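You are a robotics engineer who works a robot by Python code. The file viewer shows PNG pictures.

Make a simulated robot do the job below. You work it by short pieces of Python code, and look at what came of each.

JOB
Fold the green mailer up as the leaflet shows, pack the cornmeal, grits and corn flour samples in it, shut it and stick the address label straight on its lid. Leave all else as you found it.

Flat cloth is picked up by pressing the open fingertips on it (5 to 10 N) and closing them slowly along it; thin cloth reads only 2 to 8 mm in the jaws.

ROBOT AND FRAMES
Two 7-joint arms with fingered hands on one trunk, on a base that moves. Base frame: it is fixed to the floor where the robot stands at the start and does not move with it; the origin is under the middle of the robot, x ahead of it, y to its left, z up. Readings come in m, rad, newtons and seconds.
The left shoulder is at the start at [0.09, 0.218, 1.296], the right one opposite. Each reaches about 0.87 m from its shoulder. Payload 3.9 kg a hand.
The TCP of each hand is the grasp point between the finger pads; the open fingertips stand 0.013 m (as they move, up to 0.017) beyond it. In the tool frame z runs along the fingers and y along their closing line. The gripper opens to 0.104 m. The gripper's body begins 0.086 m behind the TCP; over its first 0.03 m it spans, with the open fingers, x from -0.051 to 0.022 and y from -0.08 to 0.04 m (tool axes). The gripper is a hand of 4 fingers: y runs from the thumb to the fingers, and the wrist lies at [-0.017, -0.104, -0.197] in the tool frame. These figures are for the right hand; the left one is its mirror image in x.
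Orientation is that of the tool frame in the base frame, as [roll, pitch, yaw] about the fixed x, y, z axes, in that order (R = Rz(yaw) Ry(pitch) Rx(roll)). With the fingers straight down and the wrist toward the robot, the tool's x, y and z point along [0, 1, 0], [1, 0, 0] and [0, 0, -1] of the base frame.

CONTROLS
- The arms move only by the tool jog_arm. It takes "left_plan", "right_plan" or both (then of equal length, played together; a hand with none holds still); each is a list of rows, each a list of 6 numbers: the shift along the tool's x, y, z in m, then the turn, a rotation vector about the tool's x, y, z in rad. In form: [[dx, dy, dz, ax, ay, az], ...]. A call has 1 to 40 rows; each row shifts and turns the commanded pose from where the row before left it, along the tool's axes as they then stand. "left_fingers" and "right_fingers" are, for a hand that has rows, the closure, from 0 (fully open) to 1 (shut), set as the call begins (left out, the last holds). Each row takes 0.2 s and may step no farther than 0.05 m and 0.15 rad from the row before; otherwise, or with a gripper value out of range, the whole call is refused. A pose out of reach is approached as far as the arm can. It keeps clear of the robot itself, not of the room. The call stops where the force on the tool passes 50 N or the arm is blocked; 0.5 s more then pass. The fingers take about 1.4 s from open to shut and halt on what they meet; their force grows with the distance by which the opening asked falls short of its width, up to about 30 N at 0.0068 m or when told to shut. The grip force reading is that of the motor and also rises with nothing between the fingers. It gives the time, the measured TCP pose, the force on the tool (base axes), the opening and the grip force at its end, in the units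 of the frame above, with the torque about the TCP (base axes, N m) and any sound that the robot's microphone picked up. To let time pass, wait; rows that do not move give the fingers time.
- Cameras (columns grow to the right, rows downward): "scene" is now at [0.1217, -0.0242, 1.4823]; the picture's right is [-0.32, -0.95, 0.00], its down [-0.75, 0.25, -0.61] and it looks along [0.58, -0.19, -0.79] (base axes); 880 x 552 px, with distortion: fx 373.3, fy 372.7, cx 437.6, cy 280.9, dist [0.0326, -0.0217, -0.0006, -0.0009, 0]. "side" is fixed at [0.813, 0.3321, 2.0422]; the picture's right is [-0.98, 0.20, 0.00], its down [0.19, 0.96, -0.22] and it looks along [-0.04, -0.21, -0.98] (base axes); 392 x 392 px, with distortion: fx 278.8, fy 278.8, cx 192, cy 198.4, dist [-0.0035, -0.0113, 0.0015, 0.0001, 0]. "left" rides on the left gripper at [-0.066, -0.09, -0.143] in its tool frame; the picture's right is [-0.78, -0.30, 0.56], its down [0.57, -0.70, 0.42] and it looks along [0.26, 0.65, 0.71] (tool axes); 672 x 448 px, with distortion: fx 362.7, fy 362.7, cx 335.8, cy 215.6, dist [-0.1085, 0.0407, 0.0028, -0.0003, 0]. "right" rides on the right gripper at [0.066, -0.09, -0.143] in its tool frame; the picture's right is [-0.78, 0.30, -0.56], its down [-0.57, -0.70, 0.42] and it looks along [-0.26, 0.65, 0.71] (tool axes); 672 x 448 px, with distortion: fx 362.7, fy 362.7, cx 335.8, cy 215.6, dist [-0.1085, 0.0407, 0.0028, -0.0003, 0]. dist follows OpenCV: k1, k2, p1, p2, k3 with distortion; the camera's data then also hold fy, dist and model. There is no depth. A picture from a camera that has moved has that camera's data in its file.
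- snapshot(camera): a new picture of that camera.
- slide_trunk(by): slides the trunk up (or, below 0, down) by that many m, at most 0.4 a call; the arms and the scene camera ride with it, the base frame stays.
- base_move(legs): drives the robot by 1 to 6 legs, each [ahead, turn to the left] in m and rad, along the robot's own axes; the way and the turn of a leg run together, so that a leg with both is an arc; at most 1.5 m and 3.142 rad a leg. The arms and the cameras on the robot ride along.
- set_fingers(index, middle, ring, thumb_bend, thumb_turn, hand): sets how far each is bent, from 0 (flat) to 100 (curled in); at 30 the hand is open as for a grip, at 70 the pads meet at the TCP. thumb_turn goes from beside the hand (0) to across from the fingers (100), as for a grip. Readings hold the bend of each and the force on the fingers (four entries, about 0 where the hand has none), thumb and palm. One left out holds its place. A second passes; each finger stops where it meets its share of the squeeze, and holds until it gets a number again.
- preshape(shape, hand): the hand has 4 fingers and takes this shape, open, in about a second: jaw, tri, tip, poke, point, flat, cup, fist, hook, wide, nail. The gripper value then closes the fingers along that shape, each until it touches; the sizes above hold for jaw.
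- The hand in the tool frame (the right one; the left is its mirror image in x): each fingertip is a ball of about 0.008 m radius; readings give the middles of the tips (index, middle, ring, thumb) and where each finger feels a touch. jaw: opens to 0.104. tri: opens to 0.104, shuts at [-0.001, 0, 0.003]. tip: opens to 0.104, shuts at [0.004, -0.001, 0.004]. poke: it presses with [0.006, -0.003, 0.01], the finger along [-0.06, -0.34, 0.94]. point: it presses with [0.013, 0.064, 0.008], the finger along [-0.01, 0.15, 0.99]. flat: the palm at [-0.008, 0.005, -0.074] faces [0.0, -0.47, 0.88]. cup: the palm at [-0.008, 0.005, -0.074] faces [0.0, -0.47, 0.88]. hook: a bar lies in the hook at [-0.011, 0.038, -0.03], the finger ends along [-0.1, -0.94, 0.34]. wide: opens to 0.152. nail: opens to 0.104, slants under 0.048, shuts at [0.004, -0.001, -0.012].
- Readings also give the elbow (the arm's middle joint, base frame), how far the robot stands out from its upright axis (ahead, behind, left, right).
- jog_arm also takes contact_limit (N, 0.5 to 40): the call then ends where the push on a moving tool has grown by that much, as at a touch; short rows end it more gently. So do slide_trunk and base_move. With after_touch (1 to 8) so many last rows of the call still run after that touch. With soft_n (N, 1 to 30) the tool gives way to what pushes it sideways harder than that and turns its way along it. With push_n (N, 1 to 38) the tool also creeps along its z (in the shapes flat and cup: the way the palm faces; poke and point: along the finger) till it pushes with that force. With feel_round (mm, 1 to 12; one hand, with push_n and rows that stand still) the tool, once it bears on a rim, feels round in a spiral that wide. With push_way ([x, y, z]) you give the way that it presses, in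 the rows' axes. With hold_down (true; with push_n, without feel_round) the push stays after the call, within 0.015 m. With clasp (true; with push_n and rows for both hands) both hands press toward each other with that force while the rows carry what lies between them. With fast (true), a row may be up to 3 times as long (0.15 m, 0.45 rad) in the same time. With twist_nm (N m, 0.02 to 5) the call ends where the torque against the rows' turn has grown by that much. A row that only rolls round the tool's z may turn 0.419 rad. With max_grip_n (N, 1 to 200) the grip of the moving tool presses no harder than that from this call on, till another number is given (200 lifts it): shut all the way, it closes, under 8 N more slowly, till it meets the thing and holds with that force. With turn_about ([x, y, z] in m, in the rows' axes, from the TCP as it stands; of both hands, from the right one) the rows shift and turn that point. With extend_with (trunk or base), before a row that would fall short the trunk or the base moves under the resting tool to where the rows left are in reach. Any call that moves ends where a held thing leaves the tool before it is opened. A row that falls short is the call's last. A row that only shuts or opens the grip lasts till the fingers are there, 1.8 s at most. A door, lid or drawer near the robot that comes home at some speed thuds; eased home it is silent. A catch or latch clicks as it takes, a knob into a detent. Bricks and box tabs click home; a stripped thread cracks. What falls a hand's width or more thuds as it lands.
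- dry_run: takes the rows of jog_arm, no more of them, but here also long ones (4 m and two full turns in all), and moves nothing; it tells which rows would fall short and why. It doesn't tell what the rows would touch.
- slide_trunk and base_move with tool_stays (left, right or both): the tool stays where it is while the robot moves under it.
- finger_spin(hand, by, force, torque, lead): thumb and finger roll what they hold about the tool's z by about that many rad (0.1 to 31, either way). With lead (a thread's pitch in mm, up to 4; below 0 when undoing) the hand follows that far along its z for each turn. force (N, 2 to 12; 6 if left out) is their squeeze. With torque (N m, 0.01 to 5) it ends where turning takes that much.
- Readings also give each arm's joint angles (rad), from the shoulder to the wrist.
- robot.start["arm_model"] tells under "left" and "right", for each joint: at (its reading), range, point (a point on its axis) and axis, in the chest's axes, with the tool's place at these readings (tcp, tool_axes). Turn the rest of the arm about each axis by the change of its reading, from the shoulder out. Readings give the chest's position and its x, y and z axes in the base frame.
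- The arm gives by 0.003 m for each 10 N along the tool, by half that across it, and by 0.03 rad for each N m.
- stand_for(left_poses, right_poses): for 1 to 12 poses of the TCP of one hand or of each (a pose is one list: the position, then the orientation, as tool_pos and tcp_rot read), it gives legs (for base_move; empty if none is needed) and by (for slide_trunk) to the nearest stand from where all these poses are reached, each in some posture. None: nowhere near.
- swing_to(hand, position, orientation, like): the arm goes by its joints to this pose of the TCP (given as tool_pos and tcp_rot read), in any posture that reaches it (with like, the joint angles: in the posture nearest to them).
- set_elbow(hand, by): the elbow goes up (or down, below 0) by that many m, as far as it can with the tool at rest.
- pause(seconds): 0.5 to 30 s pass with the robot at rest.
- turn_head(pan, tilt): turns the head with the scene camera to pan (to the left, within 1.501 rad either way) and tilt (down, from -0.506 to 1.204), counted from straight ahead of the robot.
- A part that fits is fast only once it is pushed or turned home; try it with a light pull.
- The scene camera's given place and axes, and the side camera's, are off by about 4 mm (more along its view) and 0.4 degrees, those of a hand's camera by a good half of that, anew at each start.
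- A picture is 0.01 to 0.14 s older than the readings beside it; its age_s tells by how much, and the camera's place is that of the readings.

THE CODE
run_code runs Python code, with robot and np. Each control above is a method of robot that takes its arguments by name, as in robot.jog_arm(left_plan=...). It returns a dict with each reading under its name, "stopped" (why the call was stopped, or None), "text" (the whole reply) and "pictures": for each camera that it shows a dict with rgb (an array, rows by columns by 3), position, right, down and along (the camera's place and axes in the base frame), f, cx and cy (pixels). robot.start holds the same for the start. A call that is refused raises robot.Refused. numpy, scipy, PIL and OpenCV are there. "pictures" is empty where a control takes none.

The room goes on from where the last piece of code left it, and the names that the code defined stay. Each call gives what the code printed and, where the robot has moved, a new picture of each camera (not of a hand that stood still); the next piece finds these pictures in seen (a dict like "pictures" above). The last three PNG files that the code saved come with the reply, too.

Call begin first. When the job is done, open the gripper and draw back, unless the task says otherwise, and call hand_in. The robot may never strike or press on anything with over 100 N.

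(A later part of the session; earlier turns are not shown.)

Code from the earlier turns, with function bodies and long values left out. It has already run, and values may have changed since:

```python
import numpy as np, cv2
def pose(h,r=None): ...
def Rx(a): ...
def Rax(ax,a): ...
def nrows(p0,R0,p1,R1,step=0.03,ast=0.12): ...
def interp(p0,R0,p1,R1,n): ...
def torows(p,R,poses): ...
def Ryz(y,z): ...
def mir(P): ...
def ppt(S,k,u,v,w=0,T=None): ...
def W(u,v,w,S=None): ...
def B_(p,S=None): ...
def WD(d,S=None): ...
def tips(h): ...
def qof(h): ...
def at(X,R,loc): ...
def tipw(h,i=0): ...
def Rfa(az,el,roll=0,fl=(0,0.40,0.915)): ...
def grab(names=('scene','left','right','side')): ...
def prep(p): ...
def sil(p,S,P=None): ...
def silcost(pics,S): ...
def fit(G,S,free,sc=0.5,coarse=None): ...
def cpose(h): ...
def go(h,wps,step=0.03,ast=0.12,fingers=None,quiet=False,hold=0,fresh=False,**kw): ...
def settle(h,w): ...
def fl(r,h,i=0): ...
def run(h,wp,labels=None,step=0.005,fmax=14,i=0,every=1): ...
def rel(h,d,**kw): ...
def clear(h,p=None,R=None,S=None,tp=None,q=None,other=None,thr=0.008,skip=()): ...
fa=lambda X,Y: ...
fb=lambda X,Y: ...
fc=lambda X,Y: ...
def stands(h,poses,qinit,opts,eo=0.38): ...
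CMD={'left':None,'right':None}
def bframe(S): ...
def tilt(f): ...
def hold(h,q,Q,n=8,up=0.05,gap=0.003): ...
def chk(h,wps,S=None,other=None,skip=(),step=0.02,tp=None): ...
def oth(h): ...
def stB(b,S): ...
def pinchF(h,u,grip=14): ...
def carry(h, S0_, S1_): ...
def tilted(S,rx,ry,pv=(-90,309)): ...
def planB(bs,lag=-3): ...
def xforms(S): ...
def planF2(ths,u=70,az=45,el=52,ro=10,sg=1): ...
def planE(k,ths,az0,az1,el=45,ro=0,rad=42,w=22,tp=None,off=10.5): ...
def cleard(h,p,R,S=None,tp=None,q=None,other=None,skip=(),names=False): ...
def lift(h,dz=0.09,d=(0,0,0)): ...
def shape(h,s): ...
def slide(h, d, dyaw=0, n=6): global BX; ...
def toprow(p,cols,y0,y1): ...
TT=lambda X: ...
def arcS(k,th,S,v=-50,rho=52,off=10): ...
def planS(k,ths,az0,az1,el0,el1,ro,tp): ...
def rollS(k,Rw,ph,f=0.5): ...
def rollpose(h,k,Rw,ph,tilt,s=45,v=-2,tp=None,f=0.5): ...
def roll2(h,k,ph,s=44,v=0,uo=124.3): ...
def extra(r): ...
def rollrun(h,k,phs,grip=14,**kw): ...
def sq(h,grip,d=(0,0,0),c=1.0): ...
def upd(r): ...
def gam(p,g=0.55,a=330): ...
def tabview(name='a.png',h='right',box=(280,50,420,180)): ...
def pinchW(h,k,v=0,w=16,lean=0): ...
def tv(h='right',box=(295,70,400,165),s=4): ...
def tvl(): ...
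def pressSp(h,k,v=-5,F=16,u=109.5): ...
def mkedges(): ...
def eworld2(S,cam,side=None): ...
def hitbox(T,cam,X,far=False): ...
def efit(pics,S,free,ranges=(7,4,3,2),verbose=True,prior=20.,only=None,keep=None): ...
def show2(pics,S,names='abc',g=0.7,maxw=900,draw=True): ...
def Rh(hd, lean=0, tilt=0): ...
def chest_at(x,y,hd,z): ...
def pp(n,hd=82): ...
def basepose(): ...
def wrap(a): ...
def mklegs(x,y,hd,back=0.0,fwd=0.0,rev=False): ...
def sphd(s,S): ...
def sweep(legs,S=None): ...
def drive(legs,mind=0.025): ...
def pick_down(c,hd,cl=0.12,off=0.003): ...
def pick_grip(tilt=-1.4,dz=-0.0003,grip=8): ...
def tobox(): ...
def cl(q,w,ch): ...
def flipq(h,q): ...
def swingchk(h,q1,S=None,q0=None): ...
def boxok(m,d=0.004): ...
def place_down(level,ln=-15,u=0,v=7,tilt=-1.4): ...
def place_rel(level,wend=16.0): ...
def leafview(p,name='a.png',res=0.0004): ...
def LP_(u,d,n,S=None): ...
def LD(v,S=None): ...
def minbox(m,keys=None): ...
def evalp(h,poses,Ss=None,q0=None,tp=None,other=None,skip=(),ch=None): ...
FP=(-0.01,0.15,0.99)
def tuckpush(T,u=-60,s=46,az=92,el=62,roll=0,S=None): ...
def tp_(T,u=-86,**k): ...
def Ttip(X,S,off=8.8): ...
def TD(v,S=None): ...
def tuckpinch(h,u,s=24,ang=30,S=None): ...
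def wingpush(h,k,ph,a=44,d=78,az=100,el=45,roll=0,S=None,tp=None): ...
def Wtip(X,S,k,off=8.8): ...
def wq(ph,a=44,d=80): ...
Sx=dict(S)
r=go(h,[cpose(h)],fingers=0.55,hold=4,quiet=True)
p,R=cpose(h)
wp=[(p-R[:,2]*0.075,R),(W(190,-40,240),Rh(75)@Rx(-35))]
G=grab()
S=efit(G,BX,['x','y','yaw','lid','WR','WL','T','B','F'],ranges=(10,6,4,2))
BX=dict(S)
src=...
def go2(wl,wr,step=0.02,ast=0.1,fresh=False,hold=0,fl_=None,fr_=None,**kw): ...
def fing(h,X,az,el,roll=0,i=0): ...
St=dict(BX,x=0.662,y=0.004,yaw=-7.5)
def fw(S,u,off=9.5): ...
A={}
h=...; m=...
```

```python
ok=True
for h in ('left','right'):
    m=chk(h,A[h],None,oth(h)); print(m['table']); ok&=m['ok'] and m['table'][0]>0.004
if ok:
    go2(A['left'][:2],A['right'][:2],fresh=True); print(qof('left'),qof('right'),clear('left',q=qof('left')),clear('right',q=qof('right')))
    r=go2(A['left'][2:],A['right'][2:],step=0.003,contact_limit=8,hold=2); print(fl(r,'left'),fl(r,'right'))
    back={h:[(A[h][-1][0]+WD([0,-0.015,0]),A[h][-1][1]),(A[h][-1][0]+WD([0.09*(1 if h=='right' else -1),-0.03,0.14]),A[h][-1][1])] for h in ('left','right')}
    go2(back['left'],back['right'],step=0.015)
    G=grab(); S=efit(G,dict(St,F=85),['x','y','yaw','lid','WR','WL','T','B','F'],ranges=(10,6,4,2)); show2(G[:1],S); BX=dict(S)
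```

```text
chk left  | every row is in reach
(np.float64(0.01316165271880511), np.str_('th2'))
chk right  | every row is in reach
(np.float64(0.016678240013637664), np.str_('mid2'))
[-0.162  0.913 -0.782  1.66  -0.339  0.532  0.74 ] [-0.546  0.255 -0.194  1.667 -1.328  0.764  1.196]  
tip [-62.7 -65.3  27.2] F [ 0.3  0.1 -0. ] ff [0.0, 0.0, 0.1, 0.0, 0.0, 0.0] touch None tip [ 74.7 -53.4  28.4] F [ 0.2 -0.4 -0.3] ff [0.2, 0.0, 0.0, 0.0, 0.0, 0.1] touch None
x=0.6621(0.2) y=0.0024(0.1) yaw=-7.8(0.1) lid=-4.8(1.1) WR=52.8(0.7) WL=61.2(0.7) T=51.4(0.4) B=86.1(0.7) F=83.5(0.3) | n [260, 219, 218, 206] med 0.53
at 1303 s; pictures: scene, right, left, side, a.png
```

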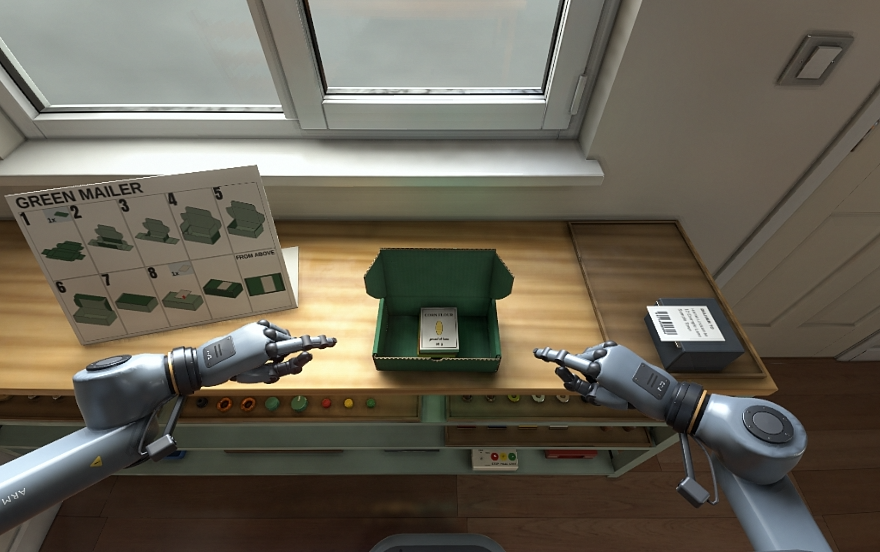

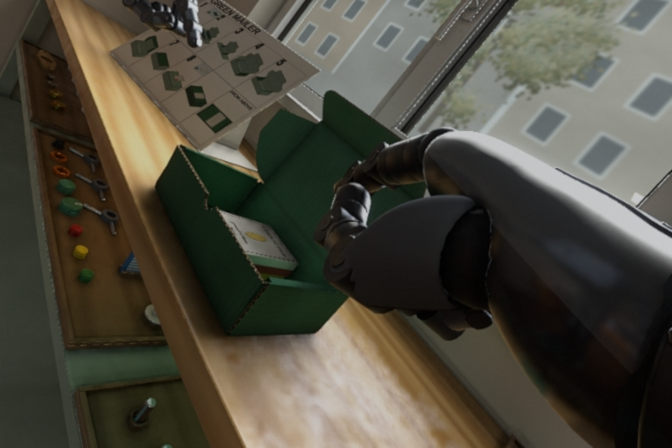

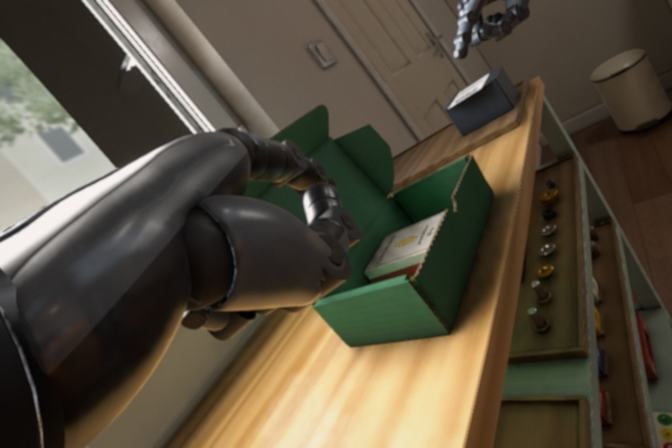

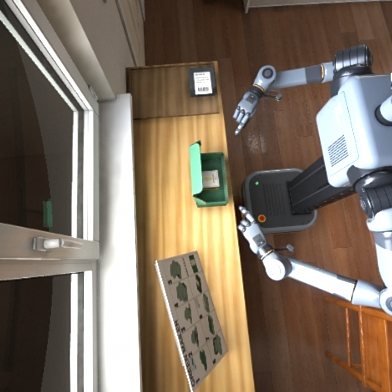

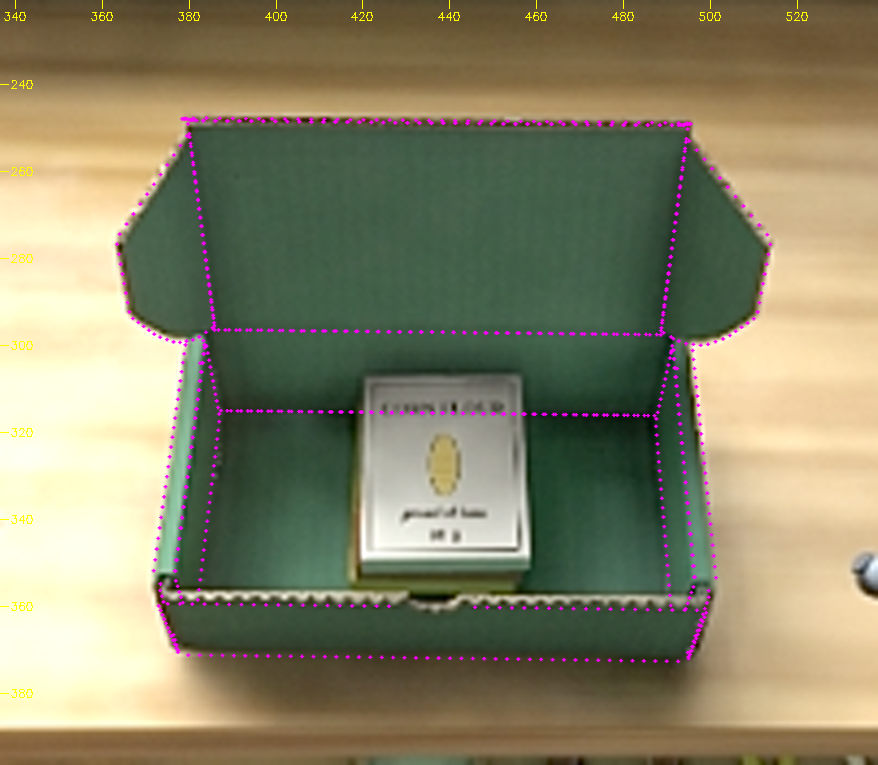

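```python
for h in ('left','right'): shape(h,'tip')
r=go2([cpose('left')],[cpose('right')],fl_=0.63,fr_=0.63,hold=6); print(tips('left'),tips('right'))
TP2={h:tips(h) for h in ('left','right')}
def align(h,A,B,spin,zref,tp):
    # thumb centre at A, index toward B; tool z as near zref as it can be, then spun about the line
    d=(B-A)/np.linalg.norm(B-A); dl=tp[0]-tp[3]; dl=dl/np.linalg.norm(dl)
    R=Rax(d,spin)@Ryz(d,zref-d*(zref@d))@Ryz(dl,np.array([0,0,1.])-dl*dl[2]).T
    return A-R@tp[3],R
def corner(h,S,spin,ph=92.5,a=36,dt=92,df=100,uf=91,back=0):
    su=1 if h=='right' else -1; k='WR' if su>0 else 'WL'; tp=TP2[h]
    A0=ppt(dict(S,**{k:92.5}),k,su*(105+a),128+dt,-9.3); B0=LP_(su*uf,df,-9.3,S)
    D=np.linalg.norm(tp[0]-tp[3])*1e3; Al=(A0-LP_(0,0,0,S))@xforms(S)['lid'][0]*1e3
    du=np.sqrt(max(D**2-(Al[2]+9.3)**2-(df-dt)**2,1)); B0=LP_(Al[0]-su*du,df,-9.3,S)
    p,R=align(h,A0,B0,su*spin,LD([-su,0,0],S),tp)
    A1=ppt(dict(S,**{k:ph}),k,su*(105+a),128+dt,-9.3)
    return p+A1-A0,R
def Sal(al,S=None,**k):
    S=dict(S or BX); S['B']=float(np.interp(al,[0,25],[S['B'],88.5])); S['lid']=al+90-S['B']; S.update(WR=92.5,WL=92.5); S.update(k); return S
w=corner('right',Sal(0),0); print([((w[0]+w[1]@t-LP_(0,0,0,Sal(0)))@xforms(Sal(0))['lid'][0]*1e3).round(0).tolist() for t in TP2['right']])
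als=[-9,10,25,40,55]
for h in ('left','right'):
    for s0,s1 in [(0,0),(25,25),(-25,-25),(-45,-45),(45,45)]:
        Ss=[Sal(a) for a in als]; ps=[corner(h,S_,np.interp(a,[-9,55],[s0,s1])) for a,S_ in zip(als,Ss)]
        print(h,s0,s1,B_(ps[0][0]+ps[0][1]@[0,-.104,-.197]).round(0),B_(ps[-1][0]+ps[-1][1]@[0,-.104,-.197]).round(0)); evalp(h,ps,Ss,skip=('idxT','thT'))
```

```text
[[-0.0087  0.0263  0.0049]
 [ 0.0113 -0.0034 -0.0462]
 [ 0.0299 -0.0063 -0.0542]
 [-0.0002 -0.0282  0.0024]] [[ 0.0086  0.0259  0.005 ]
 [-0.0111 -0.0036 -0.0465]
 [-0.0297 -0.0066 -0.0533]
 [ 0.0008 -0.0275  0.0027]]
[[85.0, 100.0, -9.0], [146.0, 84.0, -8.0], [154.0, 66.0, -10.0], [113.0, 92.0, 36.0]]
left 0 0 [-323.   83.  172.] [-323.  -25.  124.]
   lid/idx3@2:6 WL/th3@0:7 table/fore@4:28 leaf/wrist@0:-6 | err 0.000 margin 0.44 [ 0.82  0.73 -1.41  0.84  0.08  1.23  2.56] [ 0.47  0.83 -1.09  1.18 -0.09  1.17  1.39]
left 25 25 [-311.   77.   88.] [-311.   48.   82.]
   lid/ring2@4:3 WL/ring2@4:3 table/fore@4:-16 leaf/wrist@0:-26 | err 0.003 margin 0.02 [ 0.87  0.36 -1.97  0.32  0.86  1.67  2.67] [ 0.78  0.24 -1.66  0.05  0.32  1.97  1.61]
left -25 -25 [-303.   69.  253.] [-303. -105.  147.]
   lid/idx3@4:5 WL/th3@2:6 | err 0.000 margin 0.50 [ 0.93  0.98 -1.47  1.2  -0.12  0.85  2.5 ] [ 0.13  0.9  -0.8   1.59 -0.15  0.7   1.1 ]
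left -45 -45 [-268.   45.  306.] [-268. -163.  149.]
   lid/idx3@0:4 WL/th3@4:5 | err 0.000 margin 0.50 [ 1.14  1.12 -1.66  1.44 -0.25  0.54  2.51] [-0.18  0.65 -0.5   1.74 -0.48  0.48  0.98]
left 45 45 [-281.   59.   30.] [-281.   92.   40.]
   L/ringT@4:8 Ls/ringT@4:8 Li/ring3@4:9 lid/ring2@4:-10 WL/ring2@4:-10 table/wrist@1:-36 leaf/wrist@2:-23 | err 0.053 margin 0.02 [ 0.8   0.16 -2.45  0.14  1.58  1.84  2.9 ] [ 0.84  0.21 -2.54  0.14  1.18  1.99  1.73]
right 0 0 [324.  75. 171.] [324. -27. 117.]
   lid/idx3@3:5 WR/th3@1:7 table/fore@4:9 tray/fore@4:1 label/wrist@4:28 | err 0.000 margin 0.15 [ 0.51  0.48 -0.46  0.78 -0.85  1.32  2.85] [ 0.19  0.39 -0.25  1.05 -0.93  1.4   1.72]
right 25 25 [312.  70.  87.] [312.  46.  74.]
   lid/ring2@0:3 WR/ring2@4:3 table/fore@4:-26 tray/fore@4:-8 | err 0.000 margin 0.13 [ 0.63  0.28 -0.5   0.33 -0.55  1.6   2.84] [ 0.63  0.29 -0.57  0.28 -0.69  1.88  1.69]
right -25 -25 [305.  62. 252.] [ 305. -107.  141.]
   lid/idx3@1:5 WR/th3@3:6 | err 0.000 margin 0.07 [ 0.46  0.63 -0.44  1.11 -1.17  1.12  2.93] [-0.1   0.3  -0.11  1.45 -1.12  1.06  1.59]
right -45 -45 [269.  40. 306.] [ 269. -164.  144.]
   lid/idx3@2:4 WR/th3@2:5 | err 0.000 margin 0.02 [ 0.64  0.98 -0.87  1.37 -1.07  0.76  2.98] [-0.29  0.29 -0.2   1.67 -1.05  0.71  1.29]
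right 45 45 [281.  52.  28.] [281.  90.  33.]
   R/ringT@4:7 Rs/ringT@4:7 Ri/ringT@4:9 lid/ring2@2:-10 WR/ring2@3:-9 table/fore@0:-49 tray/wrist@3:11 | err 0.066 margin 0.02 [ 0.89  0.25 -2.41  0.4   1.55  1.82  2.73] [ 0.94  0.29 -2.55  0.4   1.18  1.99  1.59]
at 1309 s; pictures: scene, right, left, side
```

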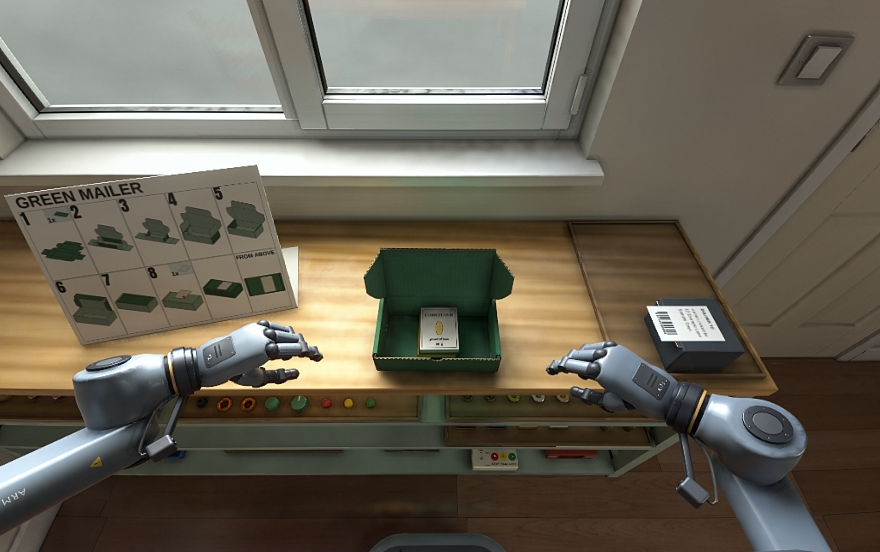

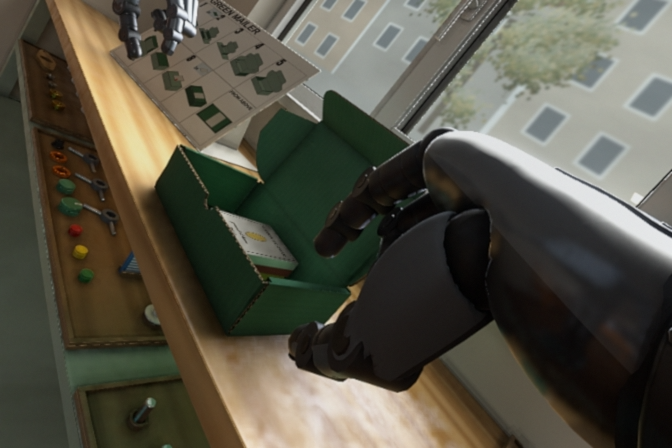

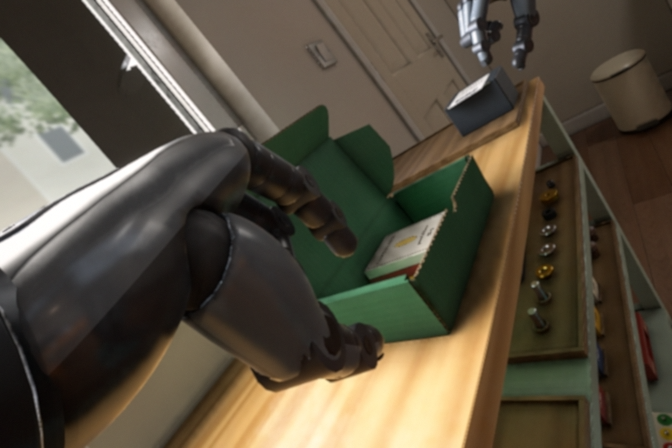

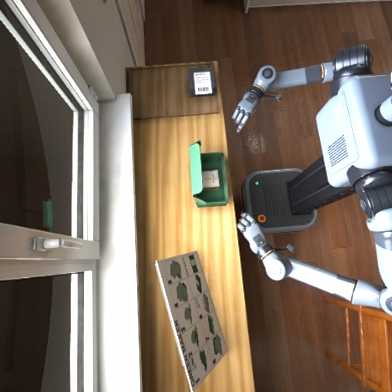

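```python
SP=-30; al0=BX['lid']+BX['B']-90; S00=dict(BX); print(al0)
A={}; ok=True
for h,k in (('left','WL'),('right','WR')):
    su=1 if h=='right' else -1
    w=corner(h,S00,SP,ph=BX[k]-10); w=(w[0],w[1])
    A[h]=[(w[0]+WD([su*0.07,-0.11,0.03]),w[1]),(w[0]+WD([su*0.05,0,0]),w[1]),w]
    m=chk(h,A[h],BX,oth(h)); print({k:(round(v[0]*1000),str(v[1])) for k,v in m.items() if k!='ok' and v[0]<0.04}); ok&=m['ok'] and minbox(m)>0.002 and m['leaf'][0]>0.015
if ok:
    go2(A['left'][:1],A['right'][:1],fresh=True); print(qof('left'),qof('right'))
    ok=all([(lambda m:m['ok'] and m['leaf'][0]>0.015)(chk(h,A[h][1:],BX,oth(h))) for h in A])
    if ok:
        go2(A['left'][1:],A['right'][1:],step=0.012); go2(A['left'][2:],A['right'][2:],fresh=True); print(qof('left'),qof('right'),clear('left',S=BX,q=qof('left')),'|',clear('right',S=BX,q=qof('right')))
        G=grab(); S=efit(G,BX,['x','y','yaw','lid','WR','WL'],ranges=(4,2)); show2(G,S); BX=dict(S)
```

```text
-8.623766783718366
chk left WL/thT:5 leaf/wrist:22 | every row is in reach
{'lid': (14, 'idxT'), 'WL': (5, 'thT'), 'T': (24, 'idxT'), 'leaf': (22, 'wrist')}
chk right WR/thT:5 | every row is in reach
{'lid': (19, 'idxT'), 'WR': (5, 'thT'), 'T': (29, 'idxT')}
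[ 0.621  1.398 -1.194  1.609 -0.278  0.845  2.48 ] [ 0.103  0.908 -0.236  1.499 -1.107  1.157  2.934]
chk left WL/thT:5 leaf/wrist:22 | every row is in reach
chk right WR/thT:5 | every row is in reach
[ 0.867  0.97  -1.314  1.136 -0.33   0.878  2.569] [ 0.517  0.665 -0.442  1.033 -1.189  1.145  2.873] WL/thT:6 | WR/thT:6
x=0.6638(0.2) y=0.0024(0.2) yaw=-7.7(0.1) lid=-3.4(0.1) WR=53.0(0.6) WL=63.8(0.5) | n [220, 103, 89, 179] med 0.53
at 1316 s; pictures: scene, right, left, side, a.png, b.png, c.png
```

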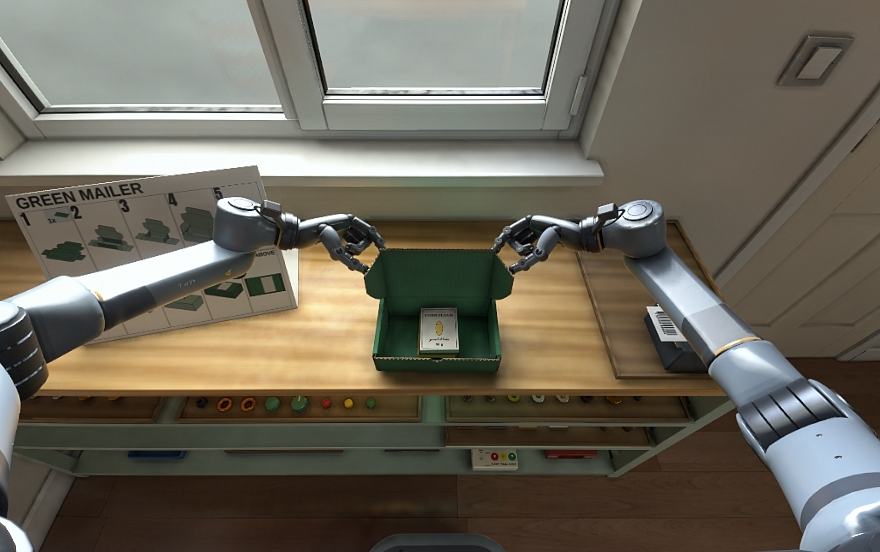

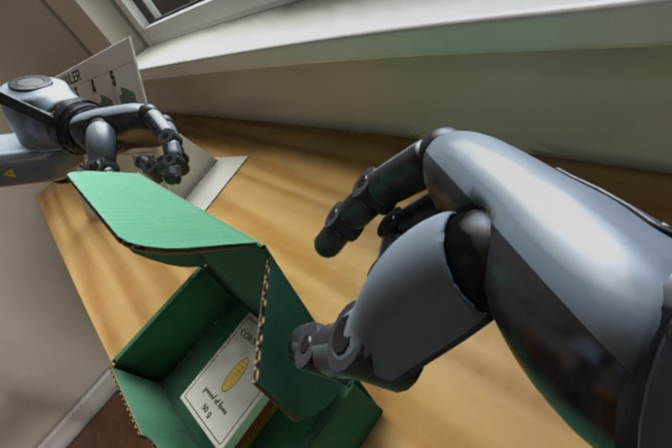

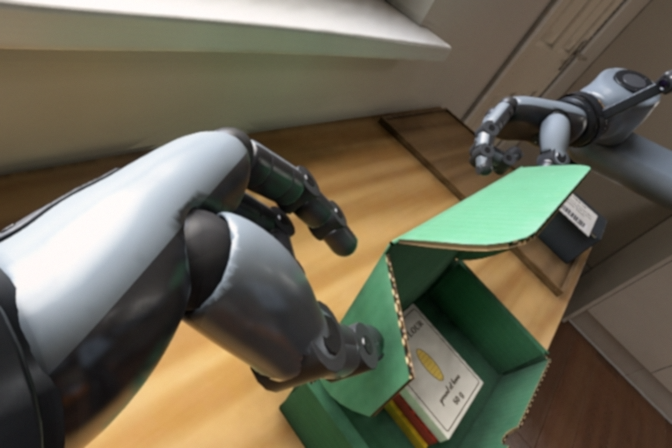

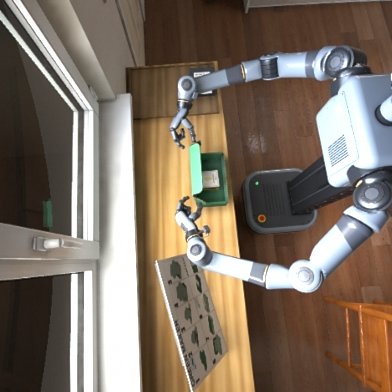

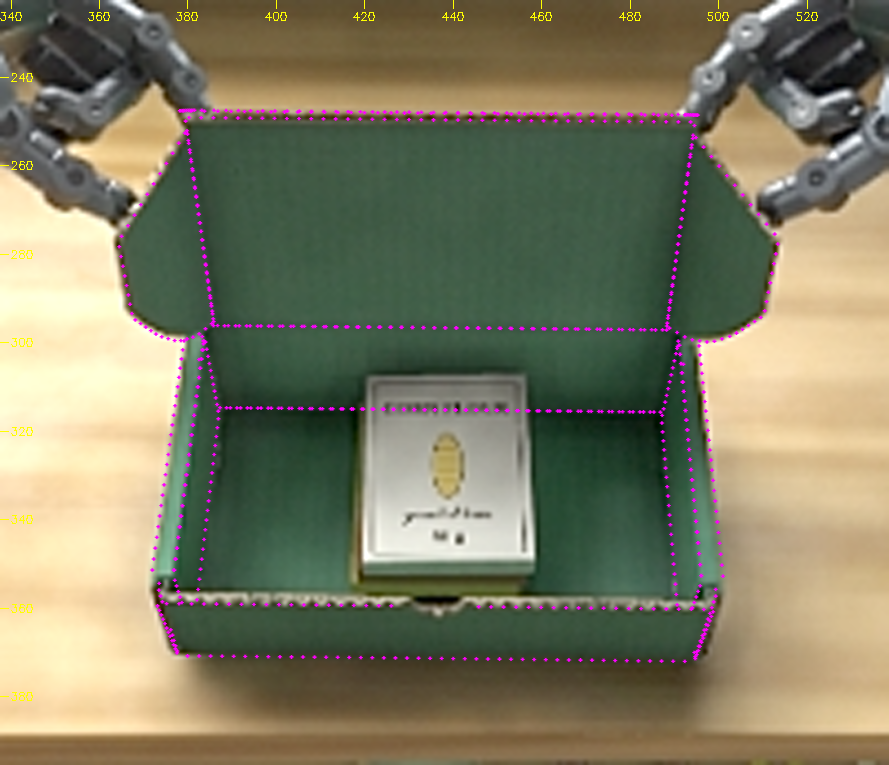

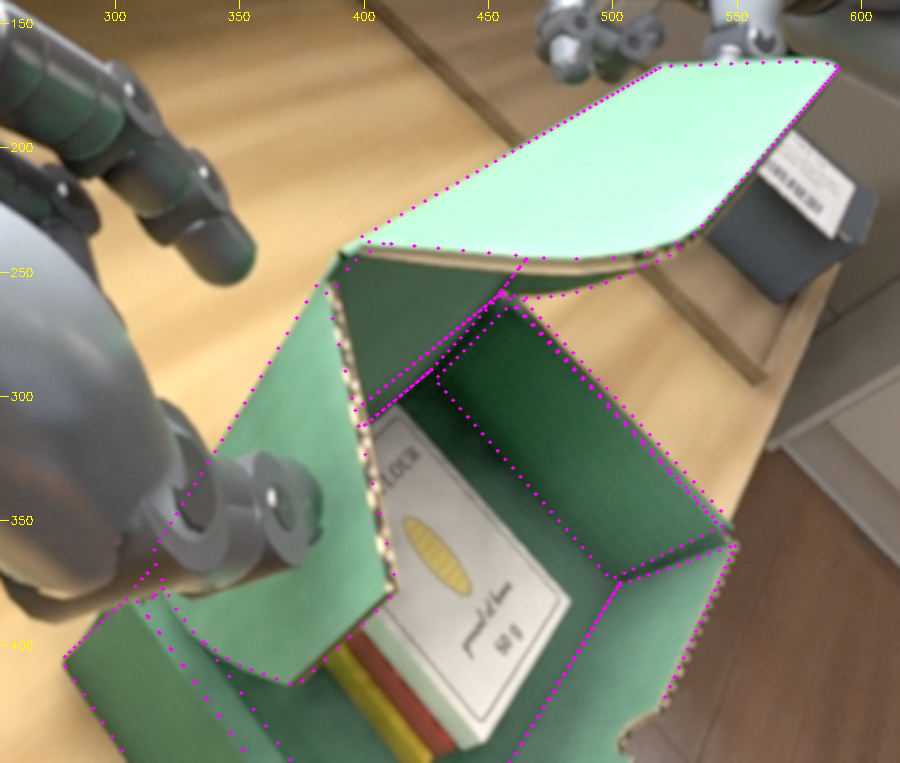

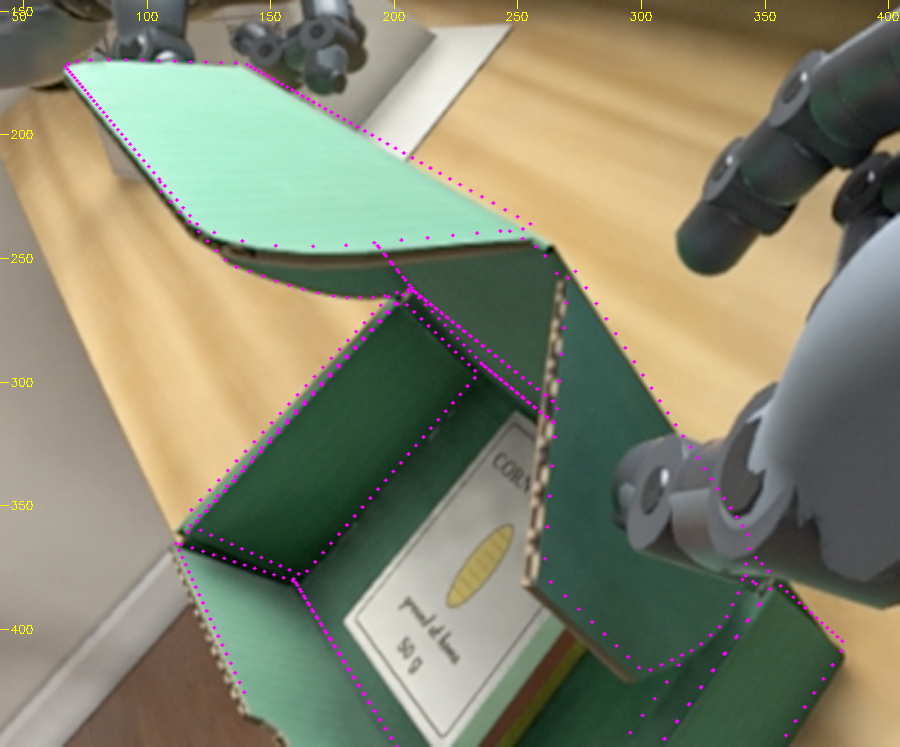

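```python
def st2(r): return ' | '.join('%s i%.1f t%.1f F%s'%(h[0],r[h+'_finger forces'][0],r[h+'_finger forces'][4],(bframe(BX)[1].T@np.array(r.get(h+'_mean force',r[h+'_wrist_force']))).round(1)) for h in ('left','right'))
S00=dict(BX)
for ph,al in [(60,-7),(68,-7),(76,-6),(83,-5),(88,-4),(92.5,-3)]:
    S_=Sal(al,S00); r=go2([corner('left',S_,SP,ph=ph)],[corner('right',S_,SP,ph=ph)],step=0.003,hold=2)
    print(ph,al,st2(r),Wtip(tipw('left',3),S_,'WL'),Wtip(tipw('right',3),S_,'WR'))
G=grab(); S=efit(G,dict(S_,WL=91,WR=91),['x','y','yaw','lid','WR','WL'],ranges=(7,4,2)); show2(G,S)
```

```text
60 -7 l i0.0 t0.2 F[-0.5  0.1  0. ] | r i0.0 t0.4 F[ 0.1  0.1 -0.3] (61.6, 37.8, 92.5) (57.6, 37.7, 92.1)
68 -7 l i0.0 t0.4 F[-0.3 -0.1 -0.2] | r i0.1 t0.9 F[0.8 0.5 0.2] (68.4, 37.4, 92.9) (61.3, 38.7, 88.6)
76 -6 l i0.0 t0.6 F[-0.9  0.2  0.2] | r i0.0 t0.8 F[ 1.   0.  -0.4] (80.5, 36.4, 93.8) (72.2, 37.6, 90.2)
83 -5 l i0.1 t1.3 F[-1.   0.1 -0.4] | r i0.0 t1.6 F[1.2 0.4 0.3] (82.6, 39.8, 92.9) (79.5, 36.9, 90.7)
88 -4 l i0.1 t1.7 F[-1.8  0.8 -0.2] | r i0.0 t1.7 F[ 1.6 -0.1 -0.6] (92.3, 36.9, 92.2) (83.7, 37.0, 91.1)
92.5 -3 l i0.0 t1.4 F[-1.5  0.5  0.2] | r i0.1 t1.4 F[ 1.5  0.1 -0.1] (91.7, 38.1, 93.7) (87.5, 37.7, 90.8)
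x=0.6585(0.1) y=0.0031(0.2) yaw=-7.9(0.1) lid=2.4(0.1) WR=85.9(0.5) WL=92.7(0.6) | n [190, 100, 107, 171] med 0.41
at 1324 s; pictures: scene, right, left, side, a.png, b.png, c.png
```

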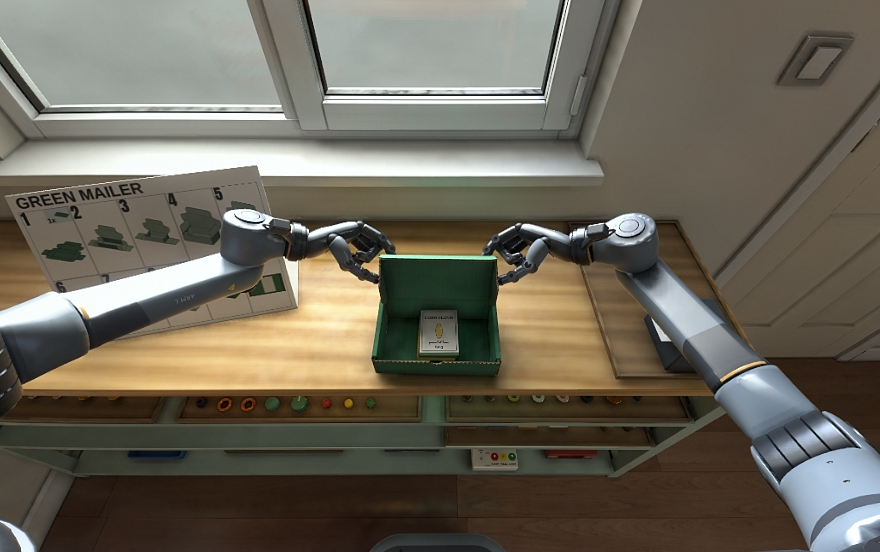

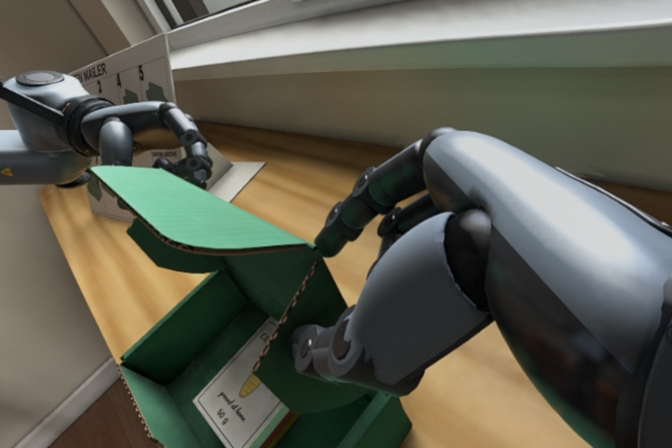

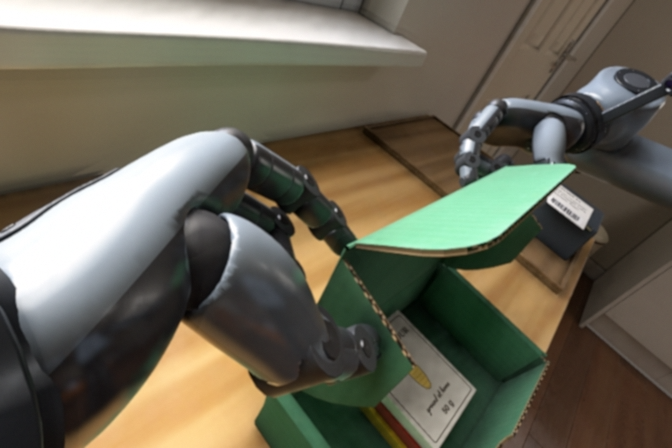

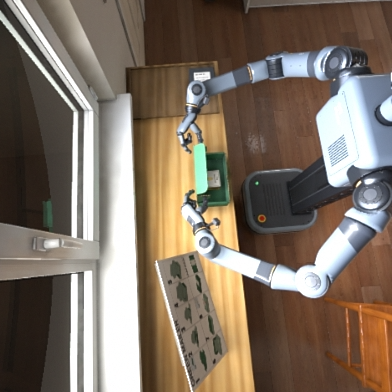

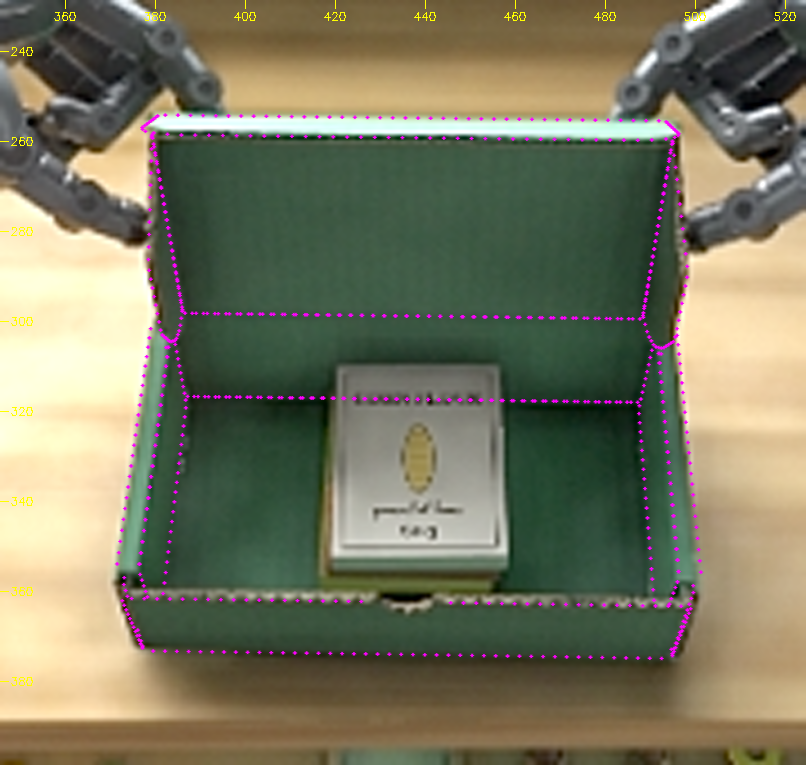

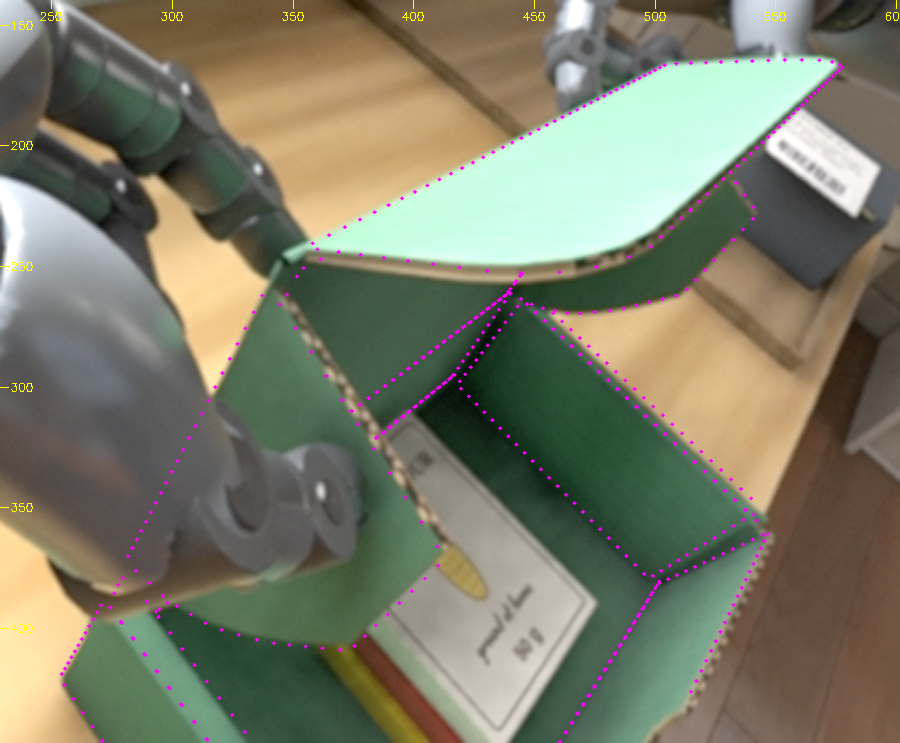

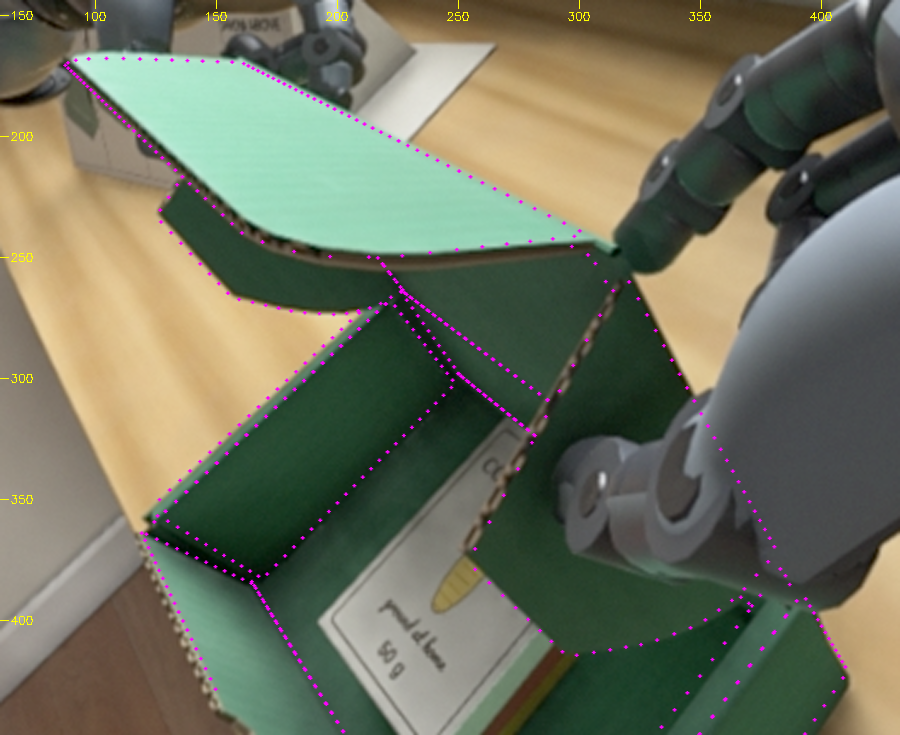

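```python
OFF={'left':0.0,'right':-0.0045}
S00=dict(S00,x=S['x']+0.002,y=S['y'],yaw=S['yaw'])
def cw(h,al,**k):
    w=corner(h,Sal(al,S00),SP,**k); return (w[0]+WD([OFF[h],0,0]),w[1])
for al in [-1,4,9,14,19]:
    r=go2([cw('left',al)],[cw('right',al)],step=0.003,hold=2); S_=Sal(al,S00)
    print(al,st2(r),Wtip(tipw('left',3),S_,'WL'),Wtip(tipw('right',3),S_,'WR'))
G=grab(); S=efit(G,dict(S_,WL=92,WR=92),['x','y','yaw','B','lid','WR','WL'],ranges=(9,5,3,2)); show2(G,S); print(S['B']+S['lid']-90)
```

```text
-1 l i0.0 t1.5 F[-1.6  0.5  0.4] | r i0.0 t2.3 F[2.1 0.5 0.3] (96.1, 37.4, 93.5) (97.9, 35.9, 91.6)
4 l i0.0 t1.2 F[-1.5  0.1  0.5] | r i0.0 t1.3 F[1.6 0.6 0.6] (93.5, 37.1, 94.3) (96.1, 36.5, 91.5)
9 l i0.2 t1.2 F[-1.2  0.4  1.1] | r i0.2 t1.1 F[1.2 0.4 0.4] (92.8, 38.6, 93.6) (96.2, 35.8, 88.7)
14 l i2.0 t1.5 F[-1.4  0.4  1. ] | r i0.4 t1.0 F[1.  0.2 0.3] (95.3, 37.5, 94.5) (94.6, 36.7, 91.9)
19 l i0.2 t1.4 F[-1.5  0.2  1. ] | r i0.3 t1.9 F[2.2 0.6 1.2] (98.4, 34.4, 93.4) (99.3, 31.0, 91.3)
x=0.6492(0.1) y=0.0056(0.2) yaw=-8.0(0.1) B=90.4(0.4) lid=12.6(0.5) WR=93.8(0.9) WL=95.1(0.8) | n [207, 79, 85, 113] med 0.28
12.994087691121706
at 1331 s; pictures: scene, right, left, side, a.png, b.png, c.png
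```

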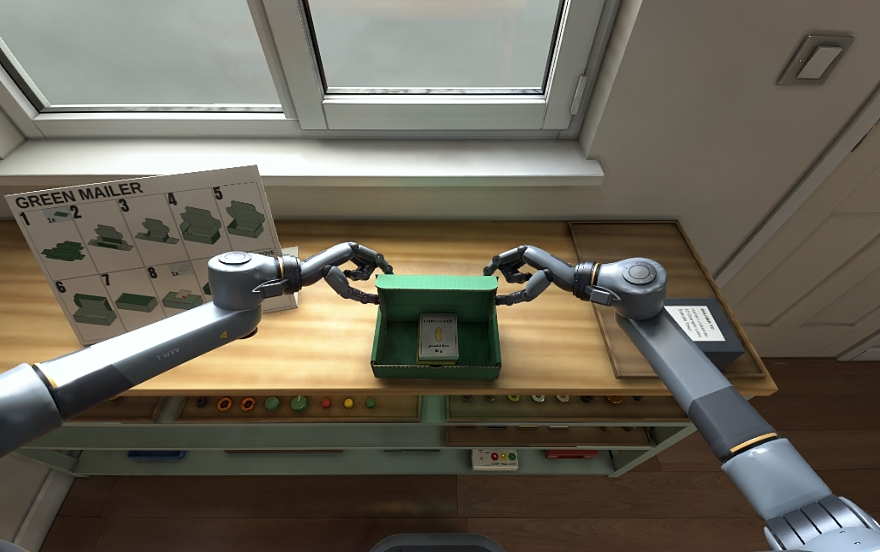

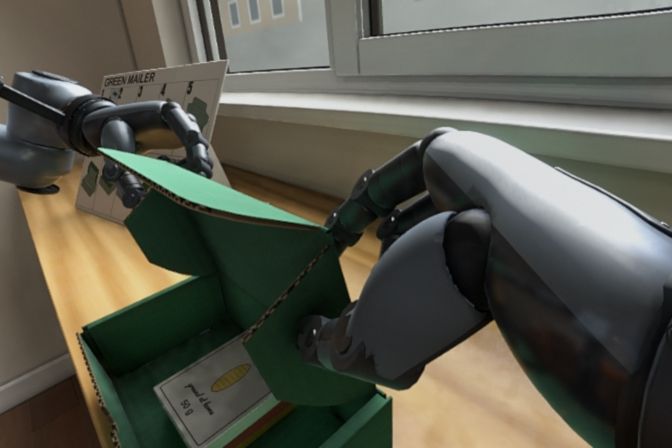

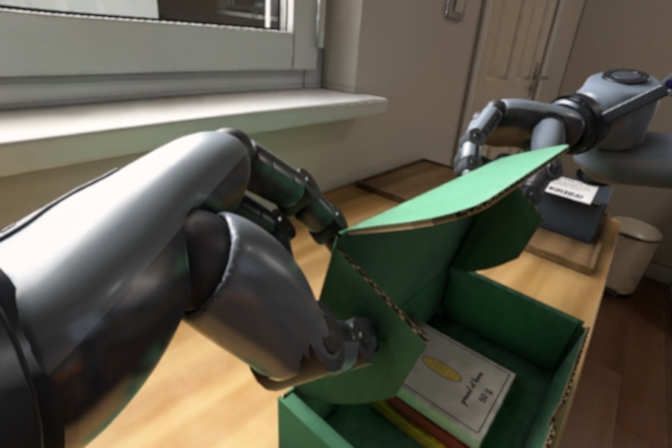

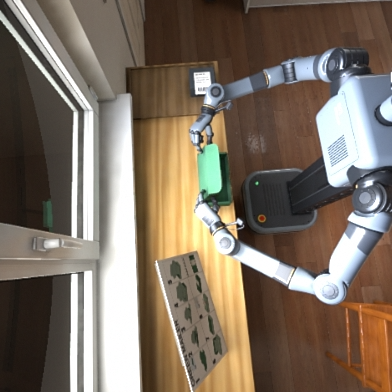

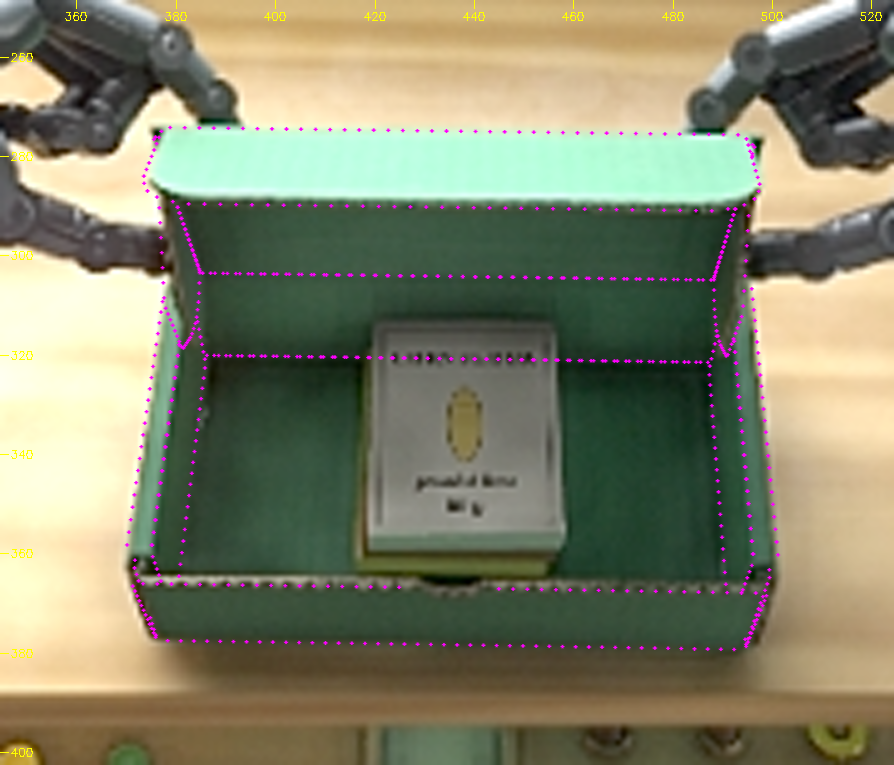

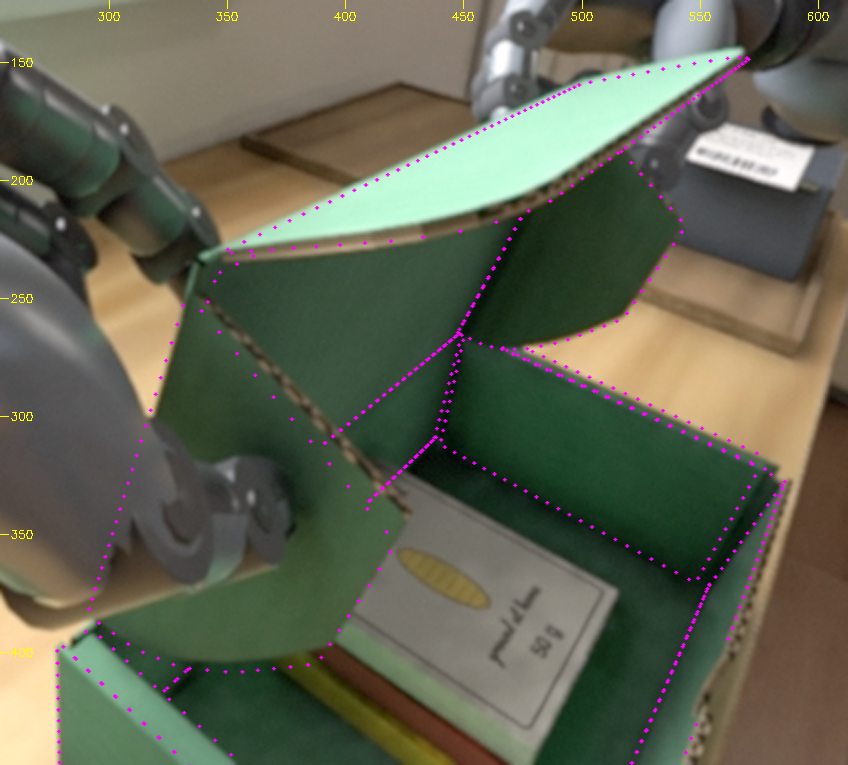

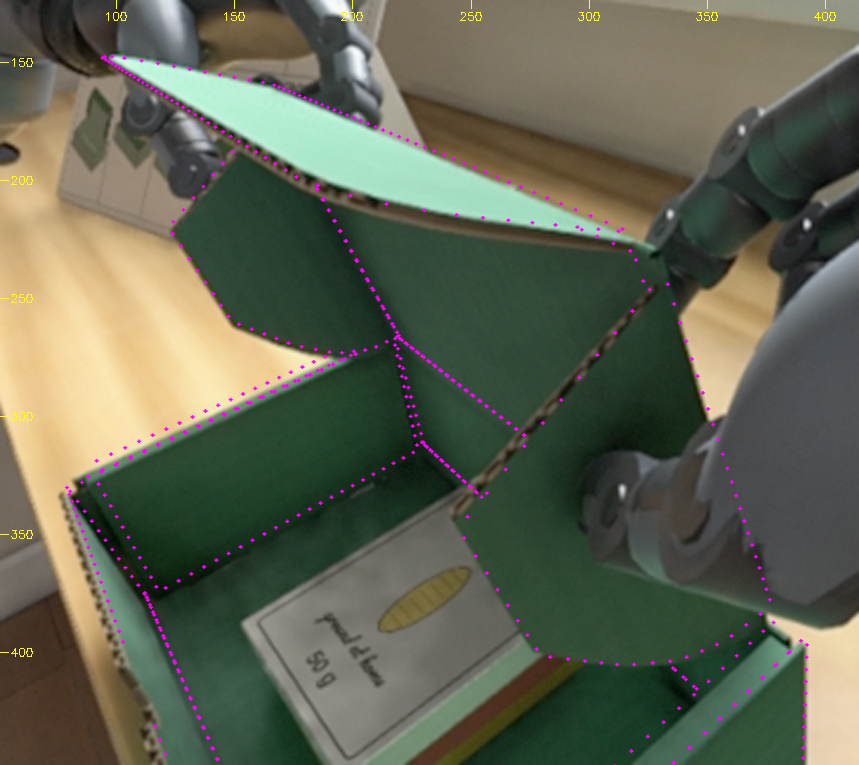

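```python
S1=dict(S)
def lidloc(X,S): R,t=xforms(S)['lid']; L=(X-t)@R*1e3; return L-[0,128,0]
for h in ('left','right'): print(h,lidloc(tipw(h,3),S1).round(1),lidloc(tipw(h,0),S1).round(1))
def Sa_(al,S): return dict(S,lid=al+90-S['B'])
def ride(h,w,S0,S1_,dl=(0,0,0)):
    R0,t0=xforms(S0)['lid']; R1,t1=xforms(S1_)['lid']; M=R1@R0.T
    return t1+M@(w[0]-t0)+R1@(np.array(dl)*1e-3),M@w[1]
W0={h:cpose(h) for h in ('left','right')}; a0=S1['B']+S1['lid']-90
for da,dd in [(1,3),(5,6),(10,8),(15,10),(20,11)]:
    S_=Sa_(a0+da,S1); r=go2([ride('left',W0['left'],S1,S_,(0,-dd,0))],[ride('right',W0['right'],S1,S_,(0,-dd,0))],step=0.003,hold=2)
    print(round(a0+da),st2(r))
    if max(np.linalg.norm(r[h+'_wrist_force']) for h in W0)>7: break
G=grab(); S=efit(G,dict(S_),['x','y','yaw','B','lid','WR','WL','T'],ranges=(9,5,3,2)); show2(G,S); print(S['B']+S['lid']-90)
for h in ('left','right'): print(h,lidloc(tipw(h,3),S).round(1),lidloc(tipw(h,0),S).round(1))
```

```text
left [-107.9   86.1   29.9] [-82.2  99.3  -9. ]
right [109.8  84.3  26.2] [84.8 96.2 -9.2]
14 l i0.5 t1.6 F[-1.4  0.3  1.2] | r i0.8 t1.7 F[2.  0.6 1.9]
18 l i0.5 t1.5 F[-1.6  0.5  1.5] | r i1.1 t1.5 F[1.5 0.6 1.4]
23 l i0.5 t1.2 F[-1.7 -0.5  1.4] | r i1.8 t1.6 F[2.4 1.1 2.8]
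28 l i0.7 t1.2 F[-2.3  0.2  1.4] | r i1.5 t1.7 F[1.6 1.  2.3]
33 l i0.9 t1.6 F[-1.4  0.2  1.3] | r i1.4 t1.7 F[1.9 0.6 2.2]
x=0.6484(0.2) y=0.0056(0.2) yaw=-7.9(0.1) B=89.9(0.5) lid=30.8(0.7) WR=97.2(0.9) WL=90.6(1.0) T=52.9(0.8) | n [176, 74, 80, 152] med 0.28
30.7239027163306
left [-108.3   73.3   31.5] [-82.1  88.4  -7.6]
right [110.2  72.1  29.8] [84.7 87.2 -6.9]
at 1337 s; pictures: scene, right, left, side, a.png, b.png, c.png
```

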